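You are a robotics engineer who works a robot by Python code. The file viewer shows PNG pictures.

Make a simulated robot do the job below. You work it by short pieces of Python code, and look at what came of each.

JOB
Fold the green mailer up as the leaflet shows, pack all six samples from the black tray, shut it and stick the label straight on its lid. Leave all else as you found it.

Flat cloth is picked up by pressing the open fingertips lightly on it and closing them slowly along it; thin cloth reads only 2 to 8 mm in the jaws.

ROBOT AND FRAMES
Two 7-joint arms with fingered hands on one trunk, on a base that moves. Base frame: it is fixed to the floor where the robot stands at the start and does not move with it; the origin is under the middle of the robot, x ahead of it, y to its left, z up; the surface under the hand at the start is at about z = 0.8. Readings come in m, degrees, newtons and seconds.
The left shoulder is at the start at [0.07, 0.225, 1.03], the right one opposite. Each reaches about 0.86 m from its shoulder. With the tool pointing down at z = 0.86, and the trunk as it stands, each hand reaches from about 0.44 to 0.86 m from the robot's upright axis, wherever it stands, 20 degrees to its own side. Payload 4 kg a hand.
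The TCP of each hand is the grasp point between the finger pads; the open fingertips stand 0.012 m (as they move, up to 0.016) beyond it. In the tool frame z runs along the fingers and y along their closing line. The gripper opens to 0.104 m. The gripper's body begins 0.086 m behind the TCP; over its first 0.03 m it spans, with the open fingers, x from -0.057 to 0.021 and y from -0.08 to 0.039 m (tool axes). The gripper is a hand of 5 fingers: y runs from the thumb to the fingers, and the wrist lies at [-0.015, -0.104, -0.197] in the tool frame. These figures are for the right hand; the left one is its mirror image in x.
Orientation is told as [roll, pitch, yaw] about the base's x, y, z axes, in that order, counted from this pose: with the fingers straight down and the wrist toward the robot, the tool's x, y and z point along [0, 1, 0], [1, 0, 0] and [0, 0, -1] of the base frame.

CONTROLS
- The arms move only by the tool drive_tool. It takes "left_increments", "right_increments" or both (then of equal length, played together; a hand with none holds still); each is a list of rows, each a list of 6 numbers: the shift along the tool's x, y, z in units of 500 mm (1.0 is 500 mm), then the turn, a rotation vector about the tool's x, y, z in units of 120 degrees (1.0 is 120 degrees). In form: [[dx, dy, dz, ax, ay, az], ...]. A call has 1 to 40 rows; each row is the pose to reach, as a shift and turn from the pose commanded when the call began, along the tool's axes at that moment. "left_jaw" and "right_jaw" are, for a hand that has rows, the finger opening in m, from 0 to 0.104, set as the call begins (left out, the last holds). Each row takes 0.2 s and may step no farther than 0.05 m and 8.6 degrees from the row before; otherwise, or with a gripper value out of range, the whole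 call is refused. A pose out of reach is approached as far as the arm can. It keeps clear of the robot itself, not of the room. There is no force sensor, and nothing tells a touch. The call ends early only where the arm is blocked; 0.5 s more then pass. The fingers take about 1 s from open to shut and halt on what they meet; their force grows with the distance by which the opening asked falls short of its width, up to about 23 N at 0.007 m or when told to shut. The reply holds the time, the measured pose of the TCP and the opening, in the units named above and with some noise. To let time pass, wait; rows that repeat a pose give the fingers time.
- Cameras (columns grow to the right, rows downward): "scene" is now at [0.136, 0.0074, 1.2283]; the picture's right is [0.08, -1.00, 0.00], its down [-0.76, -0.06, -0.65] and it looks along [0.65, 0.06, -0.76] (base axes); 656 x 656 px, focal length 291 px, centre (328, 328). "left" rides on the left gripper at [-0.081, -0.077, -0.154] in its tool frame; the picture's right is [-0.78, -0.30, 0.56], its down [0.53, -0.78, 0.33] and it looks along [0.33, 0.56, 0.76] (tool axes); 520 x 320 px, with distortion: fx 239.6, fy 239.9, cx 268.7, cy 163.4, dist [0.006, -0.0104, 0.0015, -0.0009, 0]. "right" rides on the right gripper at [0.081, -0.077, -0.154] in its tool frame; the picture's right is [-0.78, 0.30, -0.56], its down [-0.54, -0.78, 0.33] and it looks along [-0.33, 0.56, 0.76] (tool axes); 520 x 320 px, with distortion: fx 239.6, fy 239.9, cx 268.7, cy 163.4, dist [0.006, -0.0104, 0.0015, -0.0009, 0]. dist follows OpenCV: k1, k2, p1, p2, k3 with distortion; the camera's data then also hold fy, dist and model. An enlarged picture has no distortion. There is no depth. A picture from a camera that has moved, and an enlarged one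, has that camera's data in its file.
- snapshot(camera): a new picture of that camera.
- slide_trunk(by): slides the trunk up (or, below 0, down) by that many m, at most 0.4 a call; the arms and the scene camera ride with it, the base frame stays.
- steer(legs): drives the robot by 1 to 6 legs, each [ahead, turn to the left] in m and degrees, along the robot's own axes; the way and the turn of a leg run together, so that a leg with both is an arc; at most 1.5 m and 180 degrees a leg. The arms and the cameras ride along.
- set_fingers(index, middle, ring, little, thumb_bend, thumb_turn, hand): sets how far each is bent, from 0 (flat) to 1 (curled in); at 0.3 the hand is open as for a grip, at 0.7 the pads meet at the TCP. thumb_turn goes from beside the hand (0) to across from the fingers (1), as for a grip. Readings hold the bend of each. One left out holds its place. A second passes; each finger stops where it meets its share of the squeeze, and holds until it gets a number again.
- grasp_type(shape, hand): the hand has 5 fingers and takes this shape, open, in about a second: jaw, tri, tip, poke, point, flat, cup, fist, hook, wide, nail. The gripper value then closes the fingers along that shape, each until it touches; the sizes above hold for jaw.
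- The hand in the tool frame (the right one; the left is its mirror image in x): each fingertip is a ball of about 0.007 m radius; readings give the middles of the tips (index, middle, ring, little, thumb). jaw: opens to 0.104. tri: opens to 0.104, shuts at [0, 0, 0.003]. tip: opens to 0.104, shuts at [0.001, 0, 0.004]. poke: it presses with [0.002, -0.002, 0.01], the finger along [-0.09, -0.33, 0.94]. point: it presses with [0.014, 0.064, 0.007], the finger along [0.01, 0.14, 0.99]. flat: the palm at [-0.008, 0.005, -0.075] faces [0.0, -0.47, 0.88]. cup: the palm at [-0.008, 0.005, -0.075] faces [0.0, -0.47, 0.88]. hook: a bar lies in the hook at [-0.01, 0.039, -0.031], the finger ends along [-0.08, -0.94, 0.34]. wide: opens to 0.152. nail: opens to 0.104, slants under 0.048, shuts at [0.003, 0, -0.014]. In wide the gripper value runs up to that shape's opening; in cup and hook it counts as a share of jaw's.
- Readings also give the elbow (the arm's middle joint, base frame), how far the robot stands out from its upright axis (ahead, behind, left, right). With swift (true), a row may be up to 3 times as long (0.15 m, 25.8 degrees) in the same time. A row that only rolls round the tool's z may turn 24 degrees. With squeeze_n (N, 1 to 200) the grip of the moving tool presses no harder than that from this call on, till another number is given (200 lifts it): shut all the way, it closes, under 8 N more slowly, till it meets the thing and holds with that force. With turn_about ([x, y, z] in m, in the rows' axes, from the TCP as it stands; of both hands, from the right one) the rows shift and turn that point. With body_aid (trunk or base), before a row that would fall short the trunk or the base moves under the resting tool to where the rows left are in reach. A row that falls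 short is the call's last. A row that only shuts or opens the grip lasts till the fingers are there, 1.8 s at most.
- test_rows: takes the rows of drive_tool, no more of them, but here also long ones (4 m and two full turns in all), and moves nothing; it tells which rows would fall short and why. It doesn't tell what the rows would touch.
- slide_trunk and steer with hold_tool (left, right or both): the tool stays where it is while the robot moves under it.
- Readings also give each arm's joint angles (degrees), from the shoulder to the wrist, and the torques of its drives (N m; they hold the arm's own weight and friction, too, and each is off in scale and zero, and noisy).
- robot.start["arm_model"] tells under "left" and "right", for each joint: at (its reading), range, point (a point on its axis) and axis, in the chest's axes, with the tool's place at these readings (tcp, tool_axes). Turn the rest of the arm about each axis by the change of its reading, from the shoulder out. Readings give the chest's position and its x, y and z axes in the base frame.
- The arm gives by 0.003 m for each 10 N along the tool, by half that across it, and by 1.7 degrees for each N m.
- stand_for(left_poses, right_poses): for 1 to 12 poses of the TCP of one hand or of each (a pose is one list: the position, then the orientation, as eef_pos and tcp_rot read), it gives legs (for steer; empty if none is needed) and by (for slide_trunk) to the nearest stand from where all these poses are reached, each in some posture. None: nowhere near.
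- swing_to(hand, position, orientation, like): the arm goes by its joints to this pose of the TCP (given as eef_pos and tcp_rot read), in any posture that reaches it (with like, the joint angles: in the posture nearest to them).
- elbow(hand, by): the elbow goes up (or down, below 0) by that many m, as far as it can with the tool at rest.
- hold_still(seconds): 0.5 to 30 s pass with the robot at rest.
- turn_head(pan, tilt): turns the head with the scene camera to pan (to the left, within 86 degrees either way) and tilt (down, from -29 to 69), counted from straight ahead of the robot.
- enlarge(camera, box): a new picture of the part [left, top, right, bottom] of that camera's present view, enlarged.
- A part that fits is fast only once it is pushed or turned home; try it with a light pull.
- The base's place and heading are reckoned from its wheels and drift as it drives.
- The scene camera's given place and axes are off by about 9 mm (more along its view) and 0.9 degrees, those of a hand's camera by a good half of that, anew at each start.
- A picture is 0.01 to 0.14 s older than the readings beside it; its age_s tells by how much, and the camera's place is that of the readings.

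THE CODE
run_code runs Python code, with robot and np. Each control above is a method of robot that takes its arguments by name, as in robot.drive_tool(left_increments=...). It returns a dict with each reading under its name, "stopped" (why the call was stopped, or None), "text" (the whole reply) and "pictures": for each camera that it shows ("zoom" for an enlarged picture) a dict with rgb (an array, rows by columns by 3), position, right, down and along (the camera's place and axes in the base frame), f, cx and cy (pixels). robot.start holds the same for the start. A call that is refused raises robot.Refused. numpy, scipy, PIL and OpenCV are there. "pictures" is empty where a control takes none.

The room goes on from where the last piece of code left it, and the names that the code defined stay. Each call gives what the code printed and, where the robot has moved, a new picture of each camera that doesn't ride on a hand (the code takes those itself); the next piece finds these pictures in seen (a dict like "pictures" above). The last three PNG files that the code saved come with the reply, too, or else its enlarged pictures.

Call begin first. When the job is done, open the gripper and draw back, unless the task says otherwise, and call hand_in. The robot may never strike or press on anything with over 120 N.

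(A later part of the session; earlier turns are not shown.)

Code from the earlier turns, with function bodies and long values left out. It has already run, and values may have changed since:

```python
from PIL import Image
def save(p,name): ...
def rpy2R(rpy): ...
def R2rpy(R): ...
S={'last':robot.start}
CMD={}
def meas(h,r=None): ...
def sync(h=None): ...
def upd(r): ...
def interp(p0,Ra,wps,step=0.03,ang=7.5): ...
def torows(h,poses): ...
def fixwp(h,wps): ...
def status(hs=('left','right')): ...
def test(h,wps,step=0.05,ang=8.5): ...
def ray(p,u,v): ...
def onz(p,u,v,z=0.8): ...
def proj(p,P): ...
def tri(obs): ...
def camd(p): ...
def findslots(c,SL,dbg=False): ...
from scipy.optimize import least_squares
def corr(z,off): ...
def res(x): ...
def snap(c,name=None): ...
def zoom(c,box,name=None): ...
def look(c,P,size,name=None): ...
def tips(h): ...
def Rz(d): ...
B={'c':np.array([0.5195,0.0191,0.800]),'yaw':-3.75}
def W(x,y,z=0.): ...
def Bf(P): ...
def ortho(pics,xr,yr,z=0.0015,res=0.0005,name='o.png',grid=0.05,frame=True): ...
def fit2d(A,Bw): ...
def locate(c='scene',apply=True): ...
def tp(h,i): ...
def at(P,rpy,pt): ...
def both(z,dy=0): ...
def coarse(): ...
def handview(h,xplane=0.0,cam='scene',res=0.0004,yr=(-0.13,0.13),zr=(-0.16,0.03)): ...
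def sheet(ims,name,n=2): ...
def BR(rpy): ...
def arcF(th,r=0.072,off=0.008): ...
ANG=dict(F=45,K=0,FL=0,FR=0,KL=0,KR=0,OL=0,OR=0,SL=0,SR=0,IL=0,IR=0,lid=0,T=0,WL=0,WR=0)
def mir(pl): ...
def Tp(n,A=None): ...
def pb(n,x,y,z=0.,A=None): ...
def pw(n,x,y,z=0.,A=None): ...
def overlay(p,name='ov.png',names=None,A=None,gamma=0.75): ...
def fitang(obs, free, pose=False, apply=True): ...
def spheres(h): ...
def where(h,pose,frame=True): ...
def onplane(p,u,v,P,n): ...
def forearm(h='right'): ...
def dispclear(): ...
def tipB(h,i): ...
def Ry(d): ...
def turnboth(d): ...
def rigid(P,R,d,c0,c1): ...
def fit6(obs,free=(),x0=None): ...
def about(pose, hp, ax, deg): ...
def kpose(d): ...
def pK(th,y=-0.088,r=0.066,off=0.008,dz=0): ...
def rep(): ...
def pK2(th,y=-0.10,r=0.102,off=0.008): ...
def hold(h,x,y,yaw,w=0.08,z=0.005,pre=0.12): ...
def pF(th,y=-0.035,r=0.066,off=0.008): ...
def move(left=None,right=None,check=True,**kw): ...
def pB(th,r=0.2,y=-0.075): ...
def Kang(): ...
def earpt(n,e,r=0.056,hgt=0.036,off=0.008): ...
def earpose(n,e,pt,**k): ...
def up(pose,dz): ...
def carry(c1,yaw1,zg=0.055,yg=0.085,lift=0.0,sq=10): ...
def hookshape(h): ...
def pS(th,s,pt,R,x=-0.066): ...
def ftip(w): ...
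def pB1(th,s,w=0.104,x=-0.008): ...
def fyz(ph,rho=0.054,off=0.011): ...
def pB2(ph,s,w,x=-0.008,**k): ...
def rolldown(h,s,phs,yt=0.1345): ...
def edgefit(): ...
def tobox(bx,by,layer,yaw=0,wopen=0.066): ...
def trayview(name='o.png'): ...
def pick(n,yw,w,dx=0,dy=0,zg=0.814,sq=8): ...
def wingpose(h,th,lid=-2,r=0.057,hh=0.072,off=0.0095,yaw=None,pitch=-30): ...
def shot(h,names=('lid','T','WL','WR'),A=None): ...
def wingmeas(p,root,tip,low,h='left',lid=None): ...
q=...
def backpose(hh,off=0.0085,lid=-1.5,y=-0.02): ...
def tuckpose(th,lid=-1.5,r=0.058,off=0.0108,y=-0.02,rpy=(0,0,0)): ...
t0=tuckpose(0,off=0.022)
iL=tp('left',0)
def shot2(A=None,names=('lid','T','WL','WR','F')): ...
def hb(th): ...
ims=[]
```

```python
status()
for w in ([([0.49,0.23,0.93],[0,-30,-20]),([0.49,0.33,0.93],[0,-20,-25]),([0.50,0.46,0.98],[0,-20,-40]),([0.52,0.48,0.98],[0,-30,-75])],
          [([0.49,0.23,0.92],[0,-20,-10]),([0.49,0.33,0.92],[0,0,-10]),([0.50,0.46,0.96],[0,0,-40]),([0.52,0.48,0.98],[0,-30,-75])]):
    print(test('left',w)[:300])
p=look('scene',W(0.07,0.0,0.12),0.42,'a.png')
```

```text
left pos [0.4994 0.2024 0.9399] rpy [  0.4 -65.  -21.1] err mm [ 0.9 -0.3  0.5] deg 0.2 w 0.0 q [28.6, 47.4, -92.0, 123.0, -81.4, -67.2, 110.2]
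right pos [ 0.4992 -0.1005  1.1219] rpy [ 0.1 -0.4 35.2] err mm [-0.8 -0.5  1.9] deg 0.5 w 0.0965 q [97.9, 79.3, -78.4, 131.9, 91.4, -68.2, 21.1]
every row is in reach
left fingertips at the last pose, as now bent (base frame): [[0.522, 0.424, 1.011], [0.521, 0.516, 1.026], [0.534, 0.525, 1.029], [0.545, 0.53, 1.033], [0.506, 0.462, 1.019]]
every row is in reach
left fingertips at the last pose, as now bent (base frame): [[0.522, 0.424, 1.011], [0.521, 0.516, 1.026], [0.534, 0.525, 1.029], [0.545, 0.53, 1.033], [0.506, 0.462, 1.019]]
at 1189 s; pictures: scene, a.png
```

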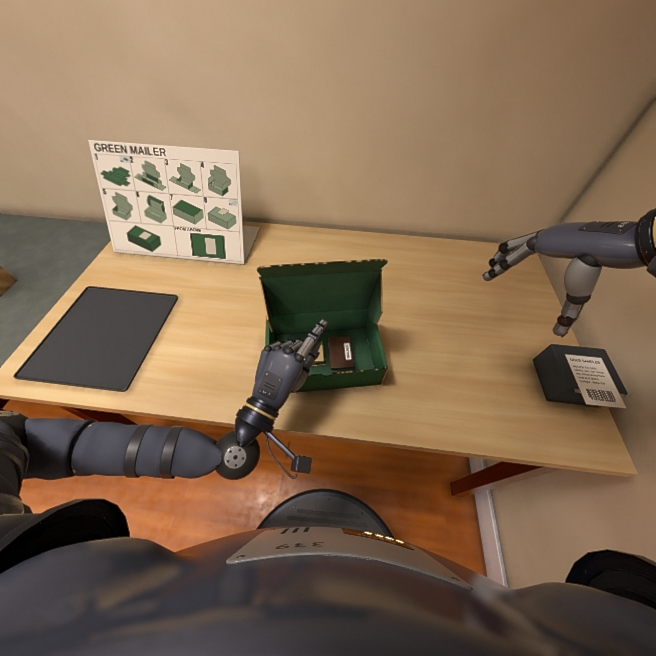

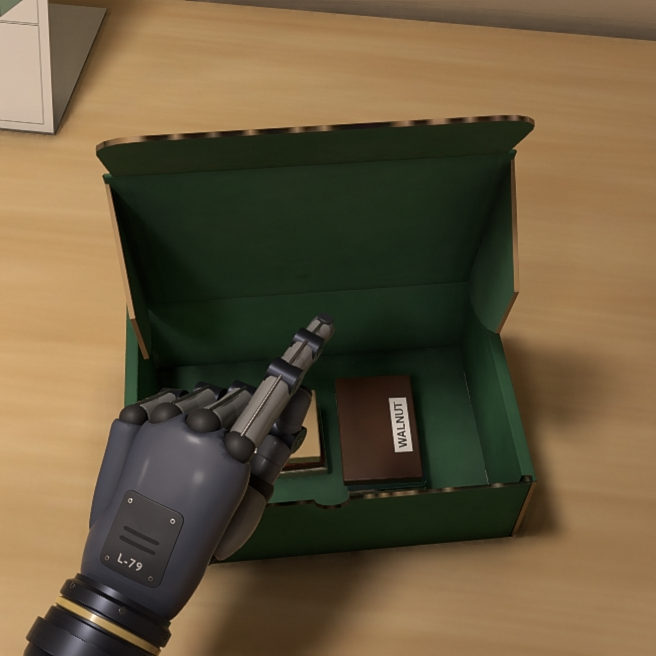

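```python
obs=[(p,'F',(-0.1635,-0.123),(529,481)),(p,'F',(-0.1635,0),(332,496)),(p,'lid',(0.3225,0.1155),(108,178)),(p,'lid',(0.3225,-0.1155),(513,153)),(p,'lid',(0.163,0.1155),(149,303)),(p,'lid',(0.163,-0.1155),(469,282)),
(p,'WL',(0.289,0.188),(138,318)),(p,'WL',(0.232,0.188),(149,357)),(p,'WR',(0.289,-0.188),(514,293)),(p,'WR',(0.232,-0.188),(499,331)),(p,'T',(0.398,0.09),(133,141)),(p,'T',(0.398,-0.09),(497,121))]
fitang(obs,['lid','T','WL','WR'],pose=True); overlay(p,'a.png')
print(pw('WL',0.289,0.188),pw('WL',0.232,0.188),pw('T',0.398,0.09),pw('F',-0.1635,0.123))
```

```text
{'lid': np.float64(12.1), 'T': np.float64(22.5), 'WL': np.float64(98.6), 'WR': np.float64(93.4)} res mm [-0.2 -0.5 -0.2  0.3 -2.3 -1.9  1.8 -1.4 -2.9 -0.5  0.6 -1.2 -0.8  0.1  1.   0.7  1.2  0.2 -1.2  2.2 -0.6  0.1  3.7 -0.3] (array([0.5543, 0.1844, 0.8   ]), np.float64(11.33))
[0.5178 0.2827 0.991 ] [0.5295 0.2851 0.9352] [0.5408 0.2735 1.1009] [0.4507 0.2891 0.8835]
at 1189 s; pictures: a.png
```

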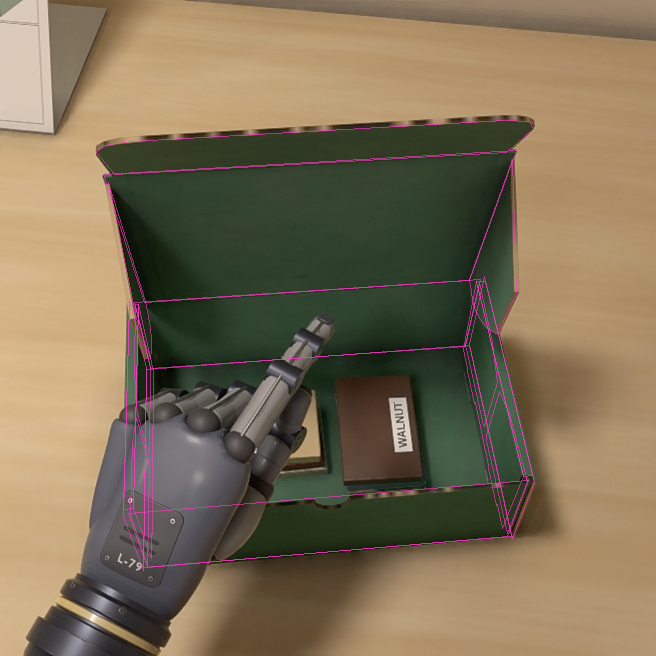

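```python
upd(robot.slide_trunk(by=0.07,hold_tool='left')); sync()
w=[([0.45,0.21,0.93],[0,-45,-15]),([0.435,0.23,0.915],[0,-15,-10]),([0.43,0.35,0.915],[0,0,-15]),([0.48,0.46,0.95],[0,0,-40]),([0.54,0.50,0.98],[0,-30,-70])]
print(test('left',w)[:300])
move(left=w)
p=look('scene',W(0.02,0.0,0.12),0.42); overlay(p,'a.png'); q=look('left',W(0.02,0.0,0.12),0.4); sheet([Image.fromarray(q['rgb']).resize((1040,640),Image.LANCZOS),overlay(q,None).resize((1040,640),Image.LANCZOS)],'l.png',1); print(S['last']['chest position'])
```

```text
every row is in reach
left fingertips at the last pose, as now bent (base frame): [[0.546, 0.444, 1.013], [0.537, 0.536, 1.027], [0.549, 0.546, 1.031], [0.559, 0.552, 1.034], [0.527, 0.481, 1.02]]
left pos [0.5394 0.4997 0.9812] rpy [  0.  -29.9 -69.8] err mm [-0.6 -0.3  1.2] deg 0.2 w 0.0 q [44.5, 77.1, -69.7, 81.4, 160.6, -60.4, -107.0]
[0.0769, 0.1335, 1.2952]
at 1199 s; pictures: scene, a.png, l.png
```

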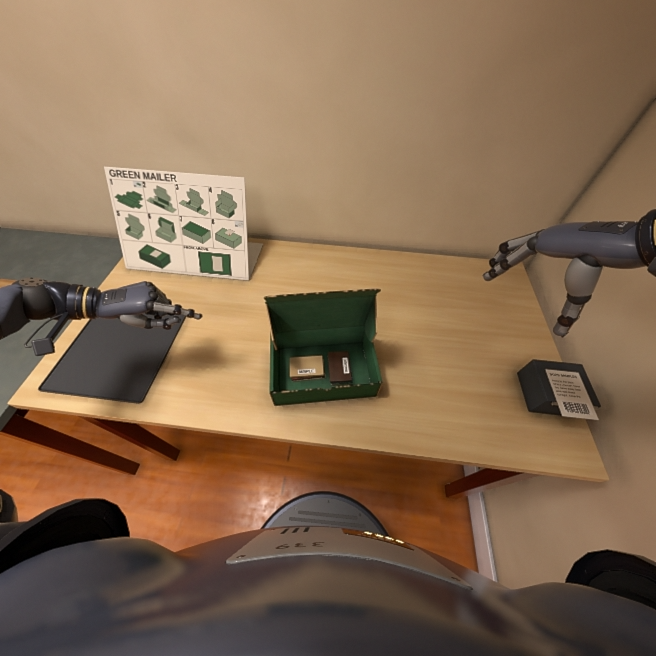

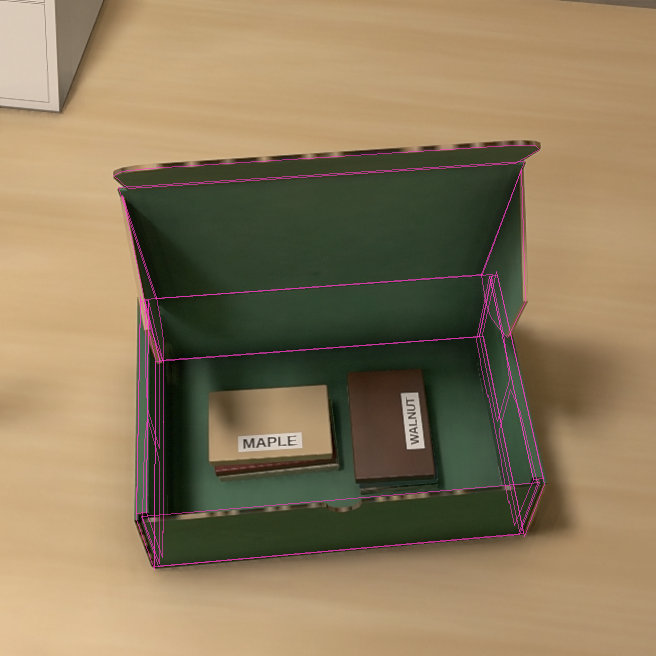

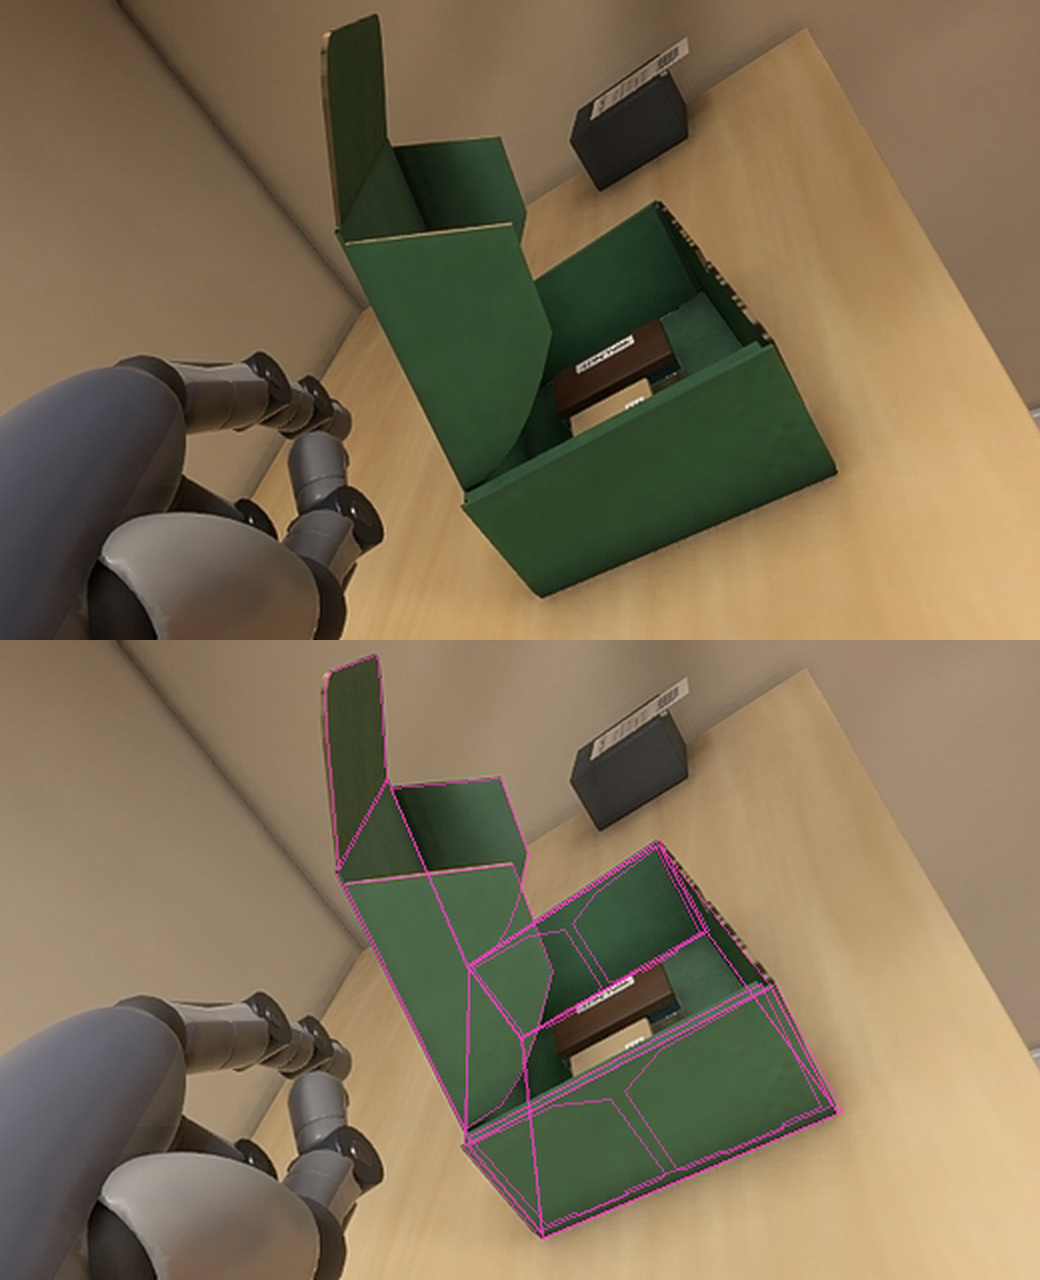

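```python
upd(robot.grasp_type(shape='tri',hand='right'))
def stoppose(dx=0.0,y=0.0,z=0.05): return at(W(0.084+0.0085+dx,y,z),BR([0,-25,-108]),iL)
def pinchpose(th,lid,dl=0,r=0.055,y=0.0,back=0):
    A=dict(ANG,lid=lid,T=th)
    return at(pw('T',0.3215+r+back,y,-0.0014,A),BR([0,-(th+lid)+dl,0]),[0,0,0.0035])
def lidof(th): return np.interp(th,[22.5,45,70,110],[12.1,6,2,0])
def dlof(th): return np.interp(th,[22.5,60,110],[0,3,18])
s0=stoppose(0.02,0.20,0.09)
print(test('left',[s0,stoppose(0.02),stoppose(0)])[:300])
pre=pinchpose(22.5,12.1,back=0.05)
print(test('right',[(pre[0]+[0,-0.16,0.03],BR([0,-25,10])),pre,pinchpose(22.5,12.1)]+[pinchpose(t,lidof(t),dlof(t)) for t in range(30,111,10)])[:300])
print(where('left',stoppose(0)),where('right',pinchpose(110,0,18)))
```

```text
left hand would fall short: row 4, 5, 6, 7, 8, 9, 10 (row 4: joint 4 at its end (1 is at the shoulder); short by 0.03 m and 5.0 degrees; the last pose is in reach with the trunk moved by -0.15 m; with body_aid the robot looks for a place from which the rows are in reach)
left fingertips at the last 
right hand would fall short: row 4, 5 (row 4: joint 4 at its end (1 is at the shoulder); short by 0.018 m and 4.0 degrees; another posture of the arm reaches the last pose; with body_aid the robot looks for a place from which the rows are in reach)
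right fingertips at the last pose, as now bent (bas
{'wrist': array([0.193, 0.214, 0.159]), 'flange': array([0.173, 0.154, 0.123]), 'cam': array([0.088, 0.203, 0.131]), 'palm': array([0.158, 0.106, 0.113]), 'palm2': array([0.143, 0.062, 0.109])} {'wrist': array([-0.168, -0.015,  0.113]), 'flange': array([-0.11 , -0.015,  0.157]), 'cam': array([-0.126,  0.081,  0.142]), 'palm': array([-0.082, -0.015,  0.2  ]), 'palm2': array([-0.06 , -0.015,  0.241])}
at 1202 s; pictures: scene
```

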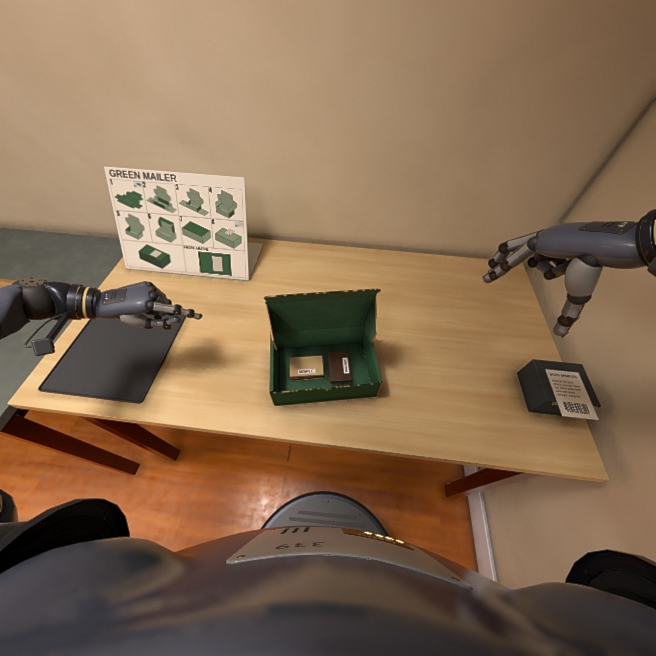

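```python
move(right=[([0.58,-0.10,1.17],[0,-5,30])],quiet=True)
upd(robot.slide_trunk(by=-0.10,hold_tool='both')); sync(); status(); print(S['last']['right_elbow'],S['last']['chest position'])
def stoppose(dx=0.0,y=0.0,z=0.05): return at(W(0.084+0.0085+dx,y,z),BR([0,-25,-102]),iL)
s0=stoppose(0.02,0.20,0.09)
print(test('left',[s0,stoppose(0.02),stoppose(0)])[:300])
print(test('right',[(pre[0]+[0.03,-0.10,0.03],BR([0,-20,10])),pre,pinchpose(22.5,12.1)]+[pinchpose(t,lidof(t),dlof(t)) for t in range(30,111,10)])[:300])
```

```text
left pos [0.5392 0.5001 0.9821] rpy [ -0.1 -29.8 -69.7] err mm [0. 0. 0.] deg 0.0 w 0.0 q [54.5, 84.1, -67.7, 89.8, 156.9, -62.6, -92.8]
right pos [ 0.5797 -0.0993  1.1726] rpy [-0.2 -4.9 30.2] err mm [0. 0. 0.] deg 0.0 w 0.0966 q [105.2, 67.8, -76.8, 114.8, 92.4, -72.8, 21.2]
[0.294, -0.3861, 1.2384] [0.0776, 0.1348, 1.1968]
every row is in reach
left fingertips at the last pose, as now bent (base frame): [[0.646, 0.202, 0.851], [0.67, 0.29, 0.873], [0.685, 0.295, 0.877], [0.697, 0.296, 0.881], [0.642, 0.243, 0.862]]
every row is in reach
right fingertips at the last pose, as now bent (base frame): [[0.581, 0.196, 1.078], [0.584, 0.179, 1.082], [0.531, 0.153, 1.013], [0.526, 0.14, 1.013], [0.583, 0.188, 0.964]]
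at 1208 s; pictures: scene
```

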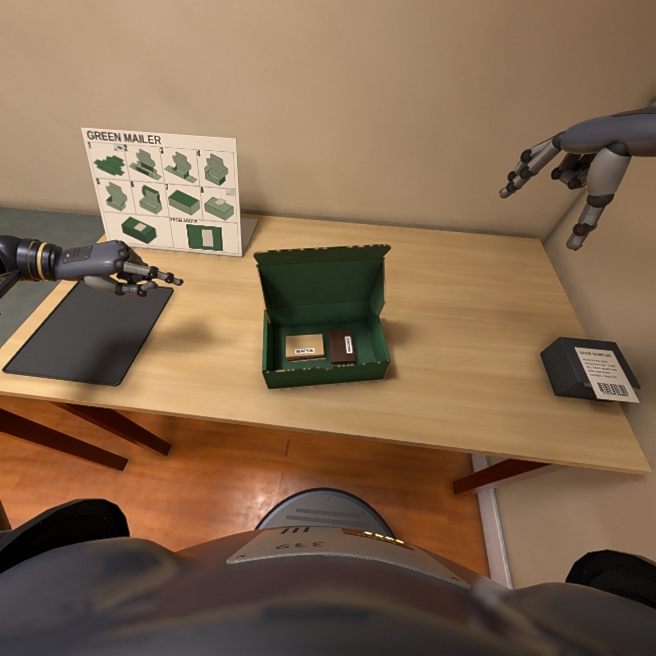

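```python
move(left=[s0],right=[(pre[0]+[0.03,-0.10,0.03],BR([0,-20,10]))],rj=0.03,quiet=True)
move(left=[stoppose(0.02)],right=[pre],quiet=True)
move(left=[stoppose(0.0)],step=0.005,quiet=True)
move(right=[pinchpose(22.5,12.1)],step=0.01,quiet=True)
status(); print([tipB('left',i).round(4) for i in (0,4)],[tipB('right',i).round(4) for i in (0,1,4)])
shot2().save('z.png')
```

```text
left pos [0.6601 0.2595 0.8229] rpy [  0.  -25.3 -90.7] err mm [ 0.3  0.  -1.1] deg 0.3 w 0.0 q [60.0, 32.4, -76.1, 54.2, 137.8, -64.9, -96.6]
right pos [0.5707 0.1853 1.0854] rpy [  0.1 -34.3  11.2] err mm [ 1.  -2.2 -1.5] deg 0.3 w 0.0303 q [98.2, 16.5, -97.5, 127.5, 23.2, -96.4, 101.6]
[array([ 0.094 , -0.0003,  0.0496]), array([0.0982, 0.0406, 0.0609])] [array([0.0366, 0.0069, 0.2941]), array([ 0.0361, -0.0108,  0.2946]), array([-0.    , -0.0019,  0.2708])]
at 1217 s; pictures: scene, z.png
```

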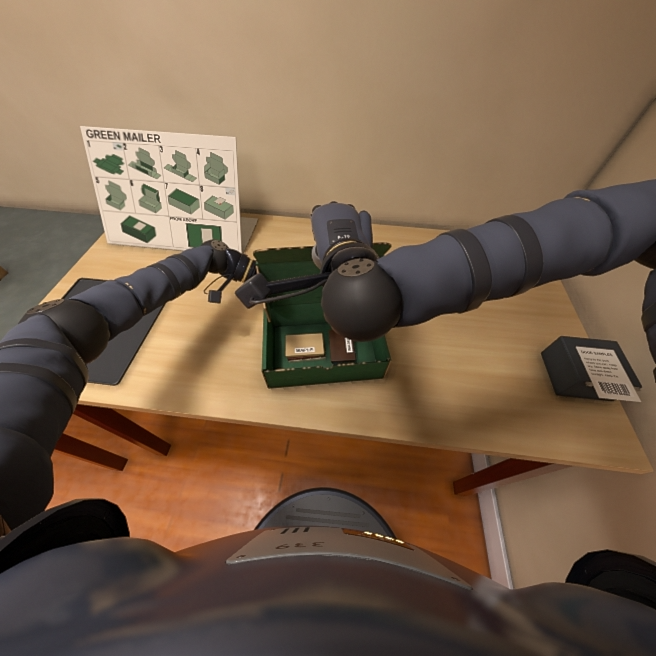

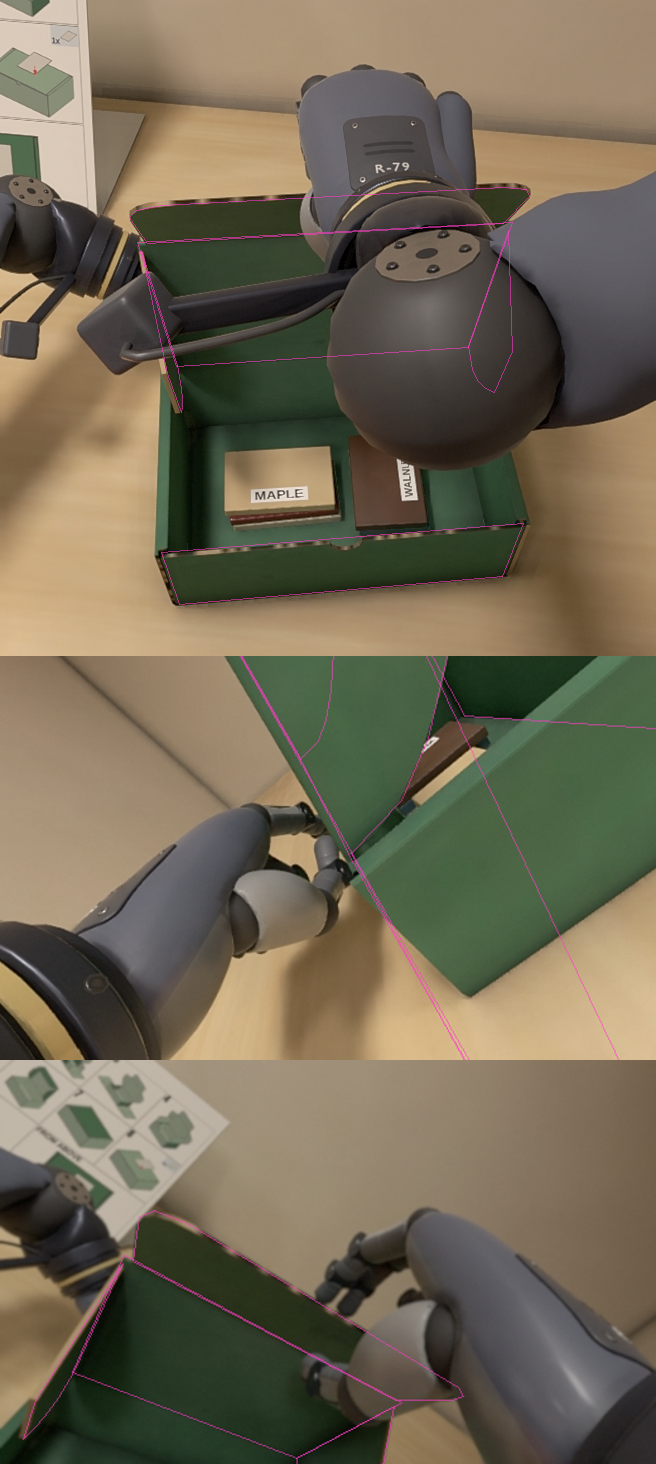

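```python
move(left=[stoppose(-0.0015)],quiet=True)
move(right=[CMD['right']]*3,rj=0,squeeze_n=16,quiet=True); print(S['last']['right_gripper_width'],S['last']['right_fingertips'])
ims=[]
for T in (np.arange(25,56,5),np.arange(60,86,5)):
    move(right=[pinchpose(t,lidof(t),dlof(t)) for t in T],step=0.004,ang=3,quiet=True)
    ims.append(shot2(dict(ANG,T=T[-1],lid=lidof(T[-1])))); status(['right'])
sheet(ims,'z.png')
```

```text
0.0 [[0.0097, 0.0052, 0.0052], [-0.009, 0.0051, 0.0021], [-0.0255, -0.0064, -0.0615], [-0.0359, -0.0069, -0.0671], [0.0005, -0.0082, 0.0035]]
right pos [0.5716 0.1871 1.0741] rpy [  0.  -57.1  11.3] err mm [-1.6 -1.1  1.9] deg 0.3 w 0.0 q [92.4, 12.1, -113.3, 127.8, -10.8, -107.4, 109.0]
right pos [0.5721 0.1869 1.0481] rpy [  0.9 -76.   10.1] err mm [-1.2 -1.3  0.8] deg 0.5 w 0.0 q [73.5, 13.7, -115.3, 117.6, -48.5, -107.2, 101.6]
at 1225 s; pictures: scene, z.png
```

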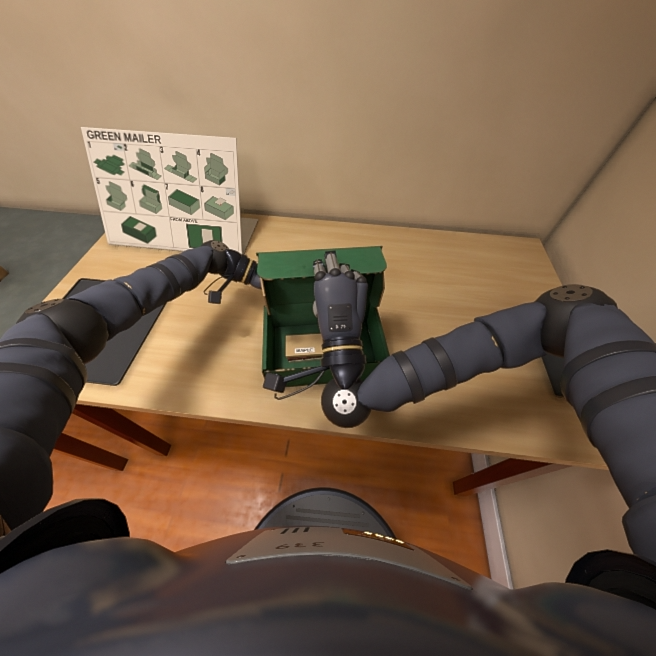

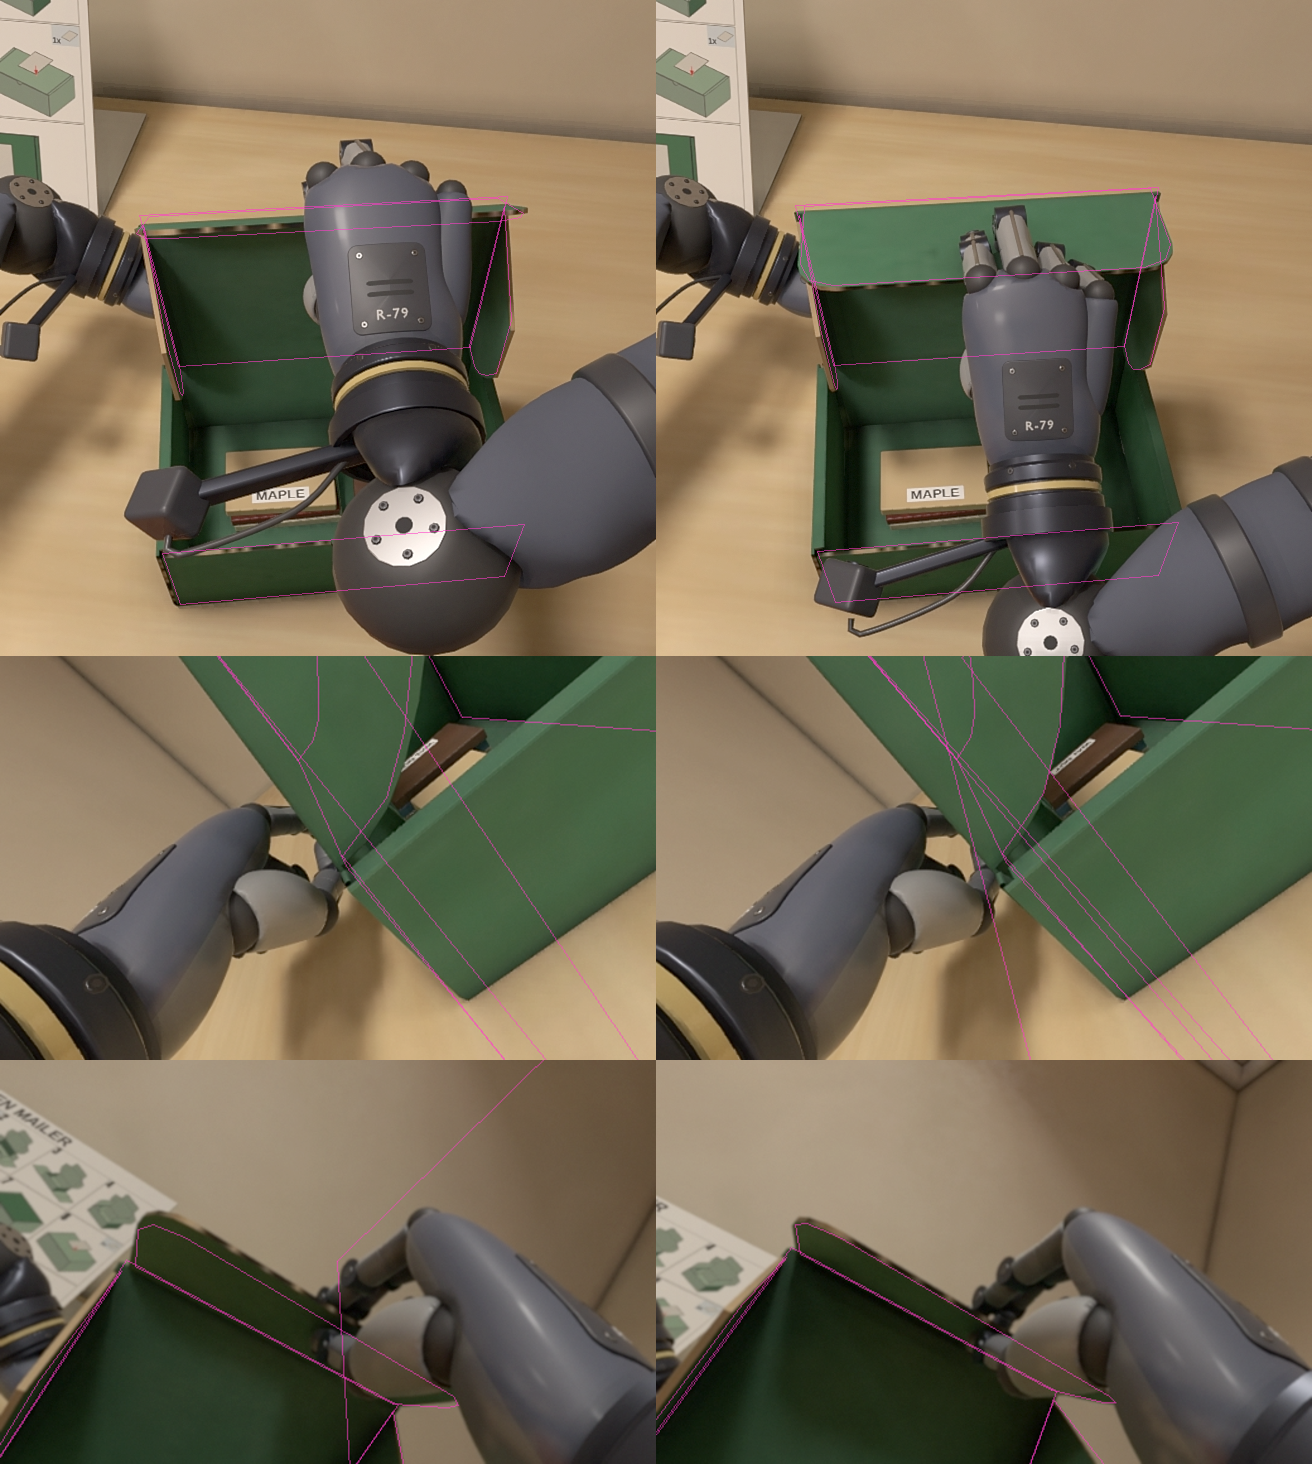

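```python
move(right=[pinchpose(t,lidof(t),dlof(t)) for t in np.arange(90,111,5)],step=0.004,ang=3,quiet=True)
a=shot2(dict(ANG,T=110,lid=0)); status(['right'])
move(right=[pinchpose(t,lidof(t)+ (110-t)*0.1,dlof(t)*(t-70)/40) for t in np.arange(105,69,-5)],step=0.004,ang=3,quiet=True)
move(right=[CMD['right']]*3,rj=0.03,quiet=True)
b=shot2(dict(ANG,T=70,lid=6))
sheet([a,b],'z.png')
```

```text
right pos [0.5785 0.1849 1.0262] rpy [ 175.4  -87.4 -164. ] err mm [-0.6 -4.5  2.3] deg 0.6 w 0.0 q [56.4, 16.0, -107.5, 102.0, -78.0, -97.7, 104.9]
at 1233 s; pictures: scene, z.png
```

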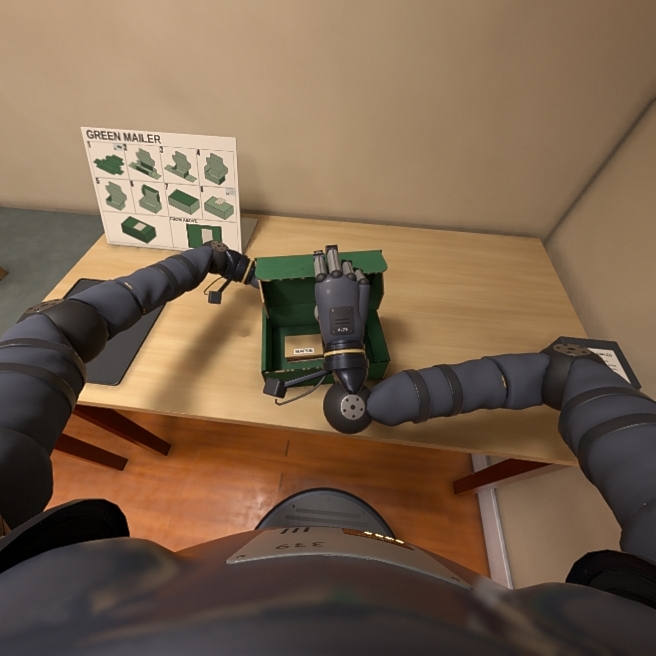

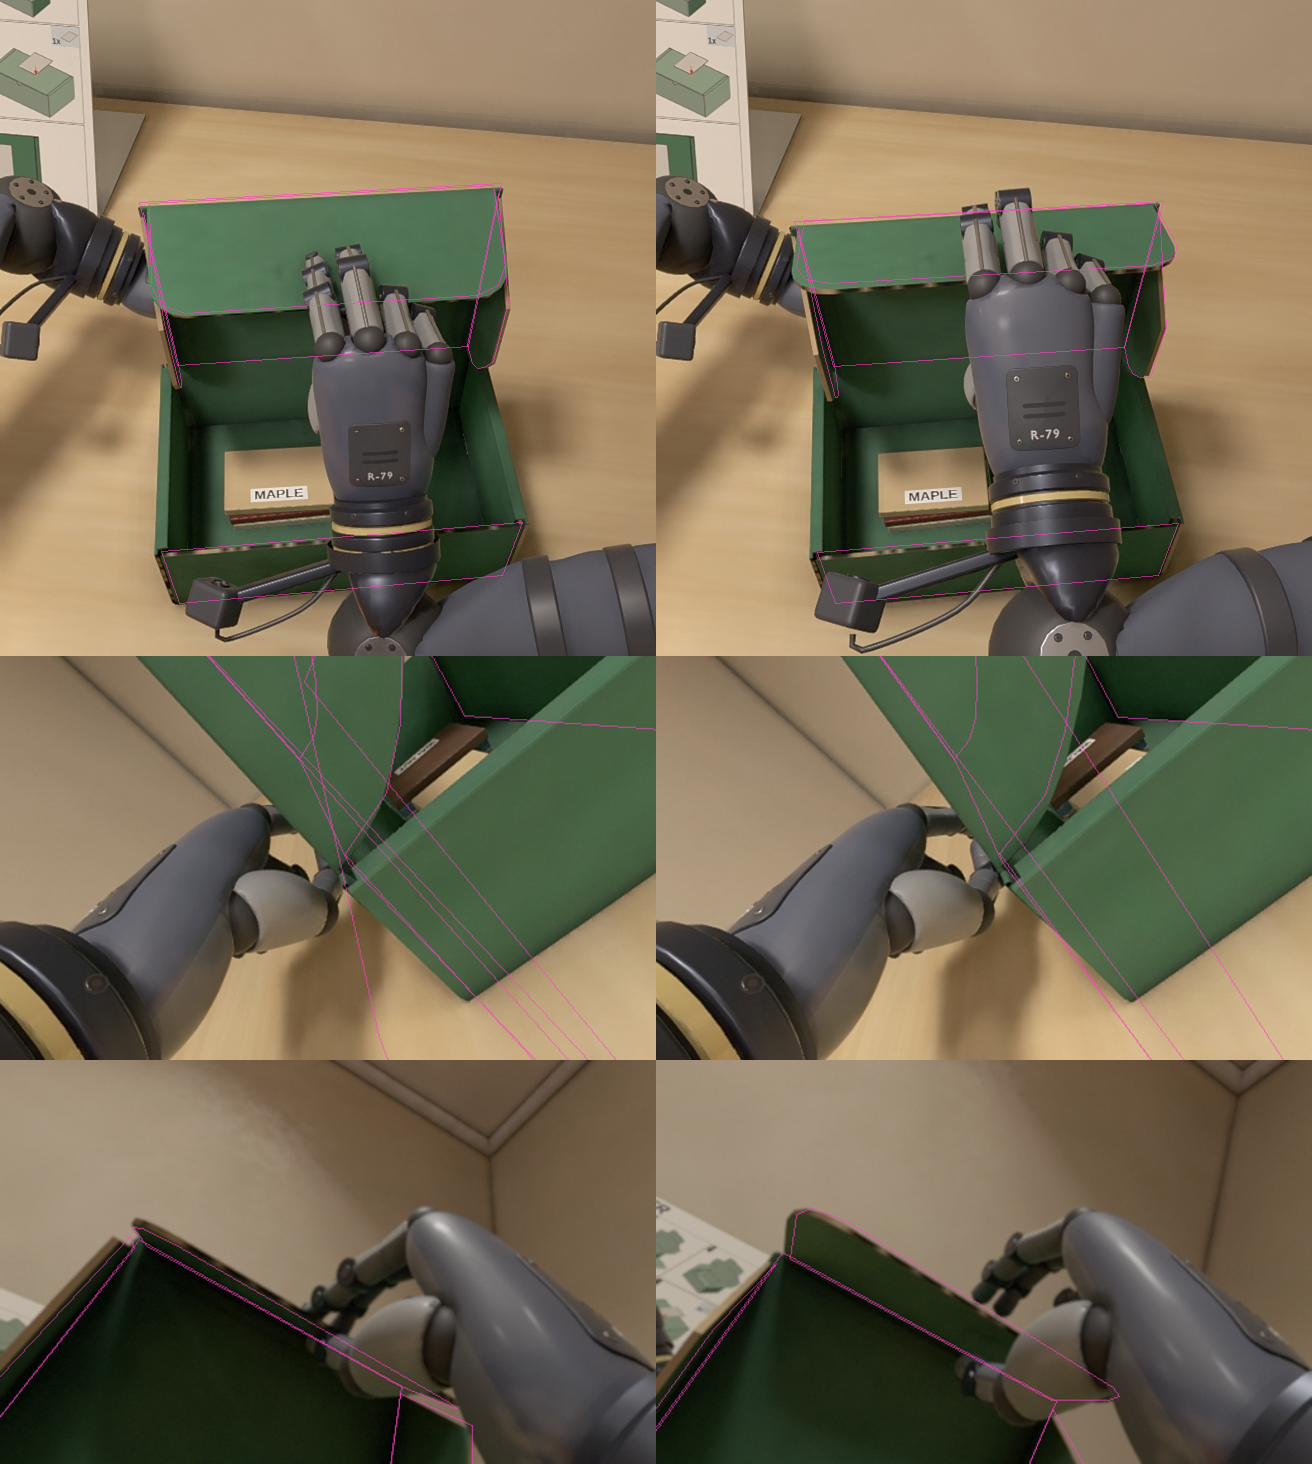

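```python
pp,RR=CMD['right']
move(right=[pp-RR[:,2]*0.045],step=0.015,quiet=True)
move(right=[(W(-0.01,-0.06,0.31),BR([0,-35,0])),(W(0.05,-0.16,0.33),BR([0,-5,10]))],quiet=True)
upd(robot.grasp_type(shape='jaw',hand='right'))
move(right=[CMD['right']]*4,rj=0.054,squeeze_n=200); print(S['last']['right_fingertips'],S['last']['right_bend'],S['last']['right_elbow'])
ANG.update(T=71,lid=7)
p=look('scene',W(0.02,0.0,0.14),0.40,'b.png'); overlay(p,'a.png')
```

```text
right pos [0.6358 0.0356 1.1293] rpy [ 0.1 -4.5 21.3] err mm [ 1.1 -1.8 -0.7] deg 0.5 w 0.0526 q [71.0, 29.3, -41.2, 109.3, 53.5, -100.5, 35.9]
[[0.0051, 0.0323, 0.0049], [-0.0109, 0.0341, 0.004], [-0.0283, 0.035, -0.0002], [-0.0432, 0.0372, -0.0111], [-0.0004, -0.0354, 0.0023]] [0.5, 0.49, 0.49, 0.49, 0.5, 1.0] [0.434, -0.2355, 1.1121]
at 1240 s; pictures: scene, b.png, a.png
```

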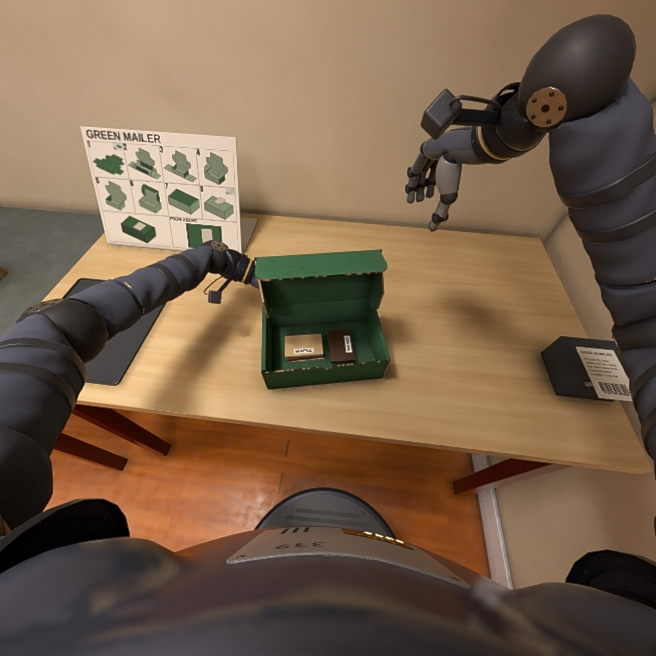

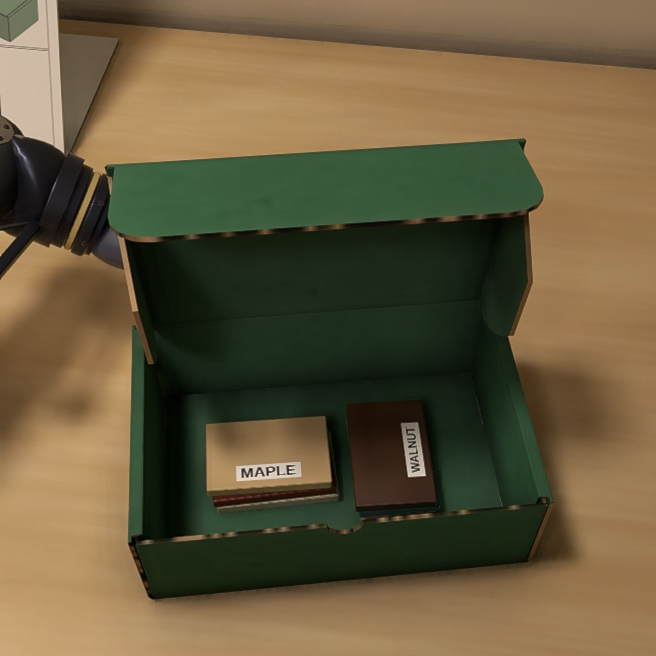

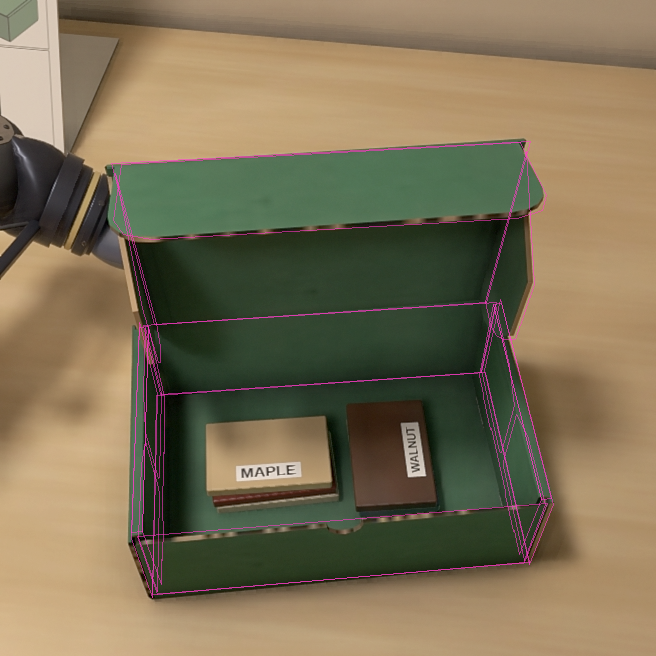

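```python
def fitz(obs,free,pose=True,apply=True):
    B0=dict(B)
    def f(x):
        A=dict(ANG); A.update(zip(free,x))
        if pose: B['c']=B0['c']+[x[-3]/1000,x[-2]/1000,0]; B['yaw']=B0['yaw']+x[-1]
        return np.concatenate([(proj(p,pw(n,*xy,A))[0]-uv)/p['f']*np.dot(pw(n,*xy,A)-p['position'],p['along'])*1000 for p,n,xy,uv in obs])
    s=least_squares(f,[ANG[k] for k in free]+([0,0,0] if pose else [])); e=f(s.x)
    print(dict(zip(free,np.round(s.x,1))),'res mm',np.round(e,1),B['c'],round(B['yaw'],2))
    if apply: ANG.update(zip(free,s.x))
    else: B.update(B0)
t_=-0.0028
obs=[(p,'F',(-0.1635,0.123,0),(137,538)),(p,'F',(-0.1635,-0.123,0),(546,502)),(p,'lid',(0.163,-0.1145,0),(483,299)),(p,'lid',(0.3225,0.1165,t_),(106,166)),(p,'lid',(0.3225,-0.1165,t_),(525,140)),
(p,'WL',(0.289,0.188,0),(138,311)),(p,'WL',(0.232,0.188,0),(156,362)),(p,'WR',(0.289,-0.188,0),(527,281)),(p,'WR',(0.232,-0.188,0),(509,334)),(p,'T',(0.398,0.09,0),(146,241)),(p,'T',(0.398,-0.09,0),(508,217)),
(p,'floor',(-0.0828,0.129,-0.0005),(150,598)),(p,'floor',(-0.0828,-0.129,-0.0005),(531,562))]
fitz(obs,['lid','T','WL','WR','F'])
tT=tp('right',4); tF=np.array([0,0.0338,0.004]); tT=np.array([0,-0.0354,0.0023])
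def corner(al,ph,r=0.048,offt=0.0088,offf=0.0098,y=0.0):
    a=np.radians(al); b=np.radians(al+ph); u=np.array([-np.sin(a),np.cos(a)]); n=np.array([np.cos(a),np.sin(a)])
    C=np.array([0.081,0.082])+0.1585*u; Pt=C+r*np.array([-np.sin(b),np.cos(b)])+offt*np.array([np.cos(b),np.sin(b)])
    D=np.linalg.norm(tF-tT); dn=offf-np.dot(Pt-C,n); du=np.sqrt(D*D-dn*dn); Pf=Pt+dn*n-du*u
    d=Pf-Pt; pitch=np.degrees(np.arctan2(-d[1],d[0]))-np.degrees(np.arctan2((tF-tT)[2],(tF-tT)[1]))
    return at(W(Pt[0],y,Pt[1]),BR([0,pitch,0]),tT),pitch,-np.dot(Pf-C,u)
path=[(7,71),(10,78),(15,86),(20,93),(25,98),(30,101),(35,103),(40,105),(45,106),(50,107),(55,108),(60,108),(64,108),(67,107)]
for a,b in path: print(a,b,np.round(corner(a,b)[1:],3),pb('T',0.398,0,t_,dict(ANG,lid=a,T=b)).round(4))
c0=corner(7,71)[0]
print(test('right',[(c0[0]-c0[1][:,2]*0.05,c0[1])]+[corner(a,b)[0] for a,b in path])[:300])
```

```text
{'lid': np.float64(7.5), 'T': np.float64(70.5), 'WL': np.float64(98.5), 'WR': np.float64(94.7), 'F': np.float64(88.7)} res mm [-0.7  0.5 -0.1 -0.5 -2.1  0.6 -0.9 -2.5  0.8 -2.4  0.8 -0.2 -0.6  1.2  0.2  1.1 -0.2  2.   1.3  0.2  2.8 -0.1 -1.8 -0.1  0.5 -1. ] [0.5556 0.1865 0.8   ] 12.05
7 71 [32.494  0.021] [-0.0126  0.      0.259 ]
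10 78 [26.086  0.024] [-0.0229  0.      0.2446]
15 86 [18.06   0.027] [-0.0357  0.      0.2243]
20 93 [11.377  0.031] [-0.0447  0.      0.2046]
25 98 [5.819 0.035] [-0.0517  0.      0.1873]
30 101 [0.757 0.037] [-0.0578  0.      0.1722]
35 103 [-4.169  0.039] [-0.0632  0.      0.1579]
40 105 [-9.003  0.041] [-0.0671  0.      0.1434]
45 106 [-13.886   0.042] [-0.0706  0.      0.1295]
50 107 [-18.746   0.043] [-0.0729  0.      0.1156]
55 108 [-23.585   0.044] [-0.0739  0.      0.1016]
60 108 [-28.585   0.044] [-0.0749  0.      0.088 ]
64 108 [-32.585   0.044] [-0.0749  0.      0.0771]
67 107 [-35.746   0.043] [-0.0757  0.      0.0691]
every row is in reach
right fingertips at the last pose, as now bent (base frame): [[0.533, 0.186, 0.935], [0.538, 0.17, 0.935], [0.54, 0.153, 0.939], [0.537, 0.137, 0.95], [0.48, 0.169, 0.896]]
at 1240 s; pictures: scene
```

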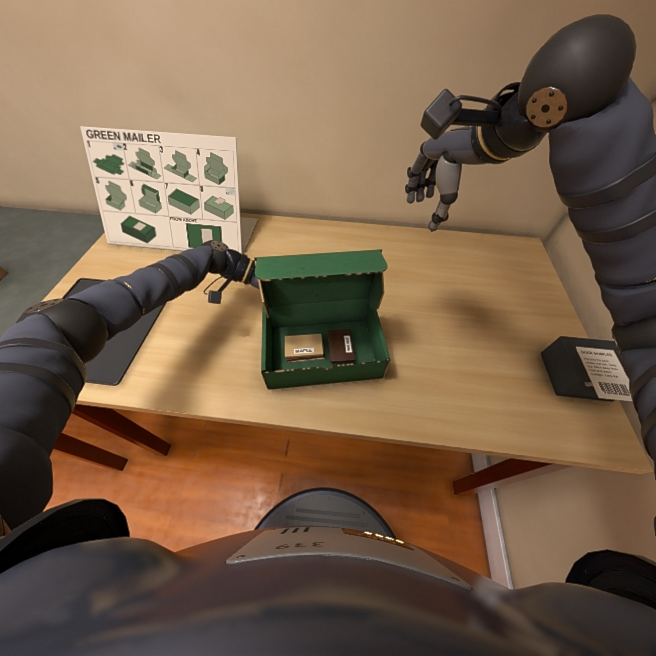

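```python
c0=corner(7.5,70.5,offt=0.011,offf=0.012)[0]
move(right=[(c0[0]-c0[1][:,2]*0.05,c0[1])],quiet=True)
move(right=[c0],step=0.01,quiet=True)
ims=[shot2()]
move(right=[corner(a,b)[0] for a,b in path[1:6]],step=0.005,ang=3,quiet=True); status(['right'])
ims.append(shot2(dict(ANG,lid=30,T=101)))
sheet(ims,'z.png'); print(S['last']['right_fingertips'])
```

```text
right pos [0.5521 0.1855 0.9966] rpy [ 0.3  1.2 12.2] err mm [ 1.2 -0.   0.4] deg 0.6 w 0.0547 q [85.9, 16.6, -85.5, 112.8, 52.1, -90.4, 83.2]
[[0.0051, 0.0323, 0.0049], [-0.0109, 0.0341, 0.004], [-0.0283, 0.035, -0.0002], [-0.0432, 0.0372, -0.0111], [-0.0003, -0.036, 0.0028]]
at 1247 s; pictures: scene, z.png
```

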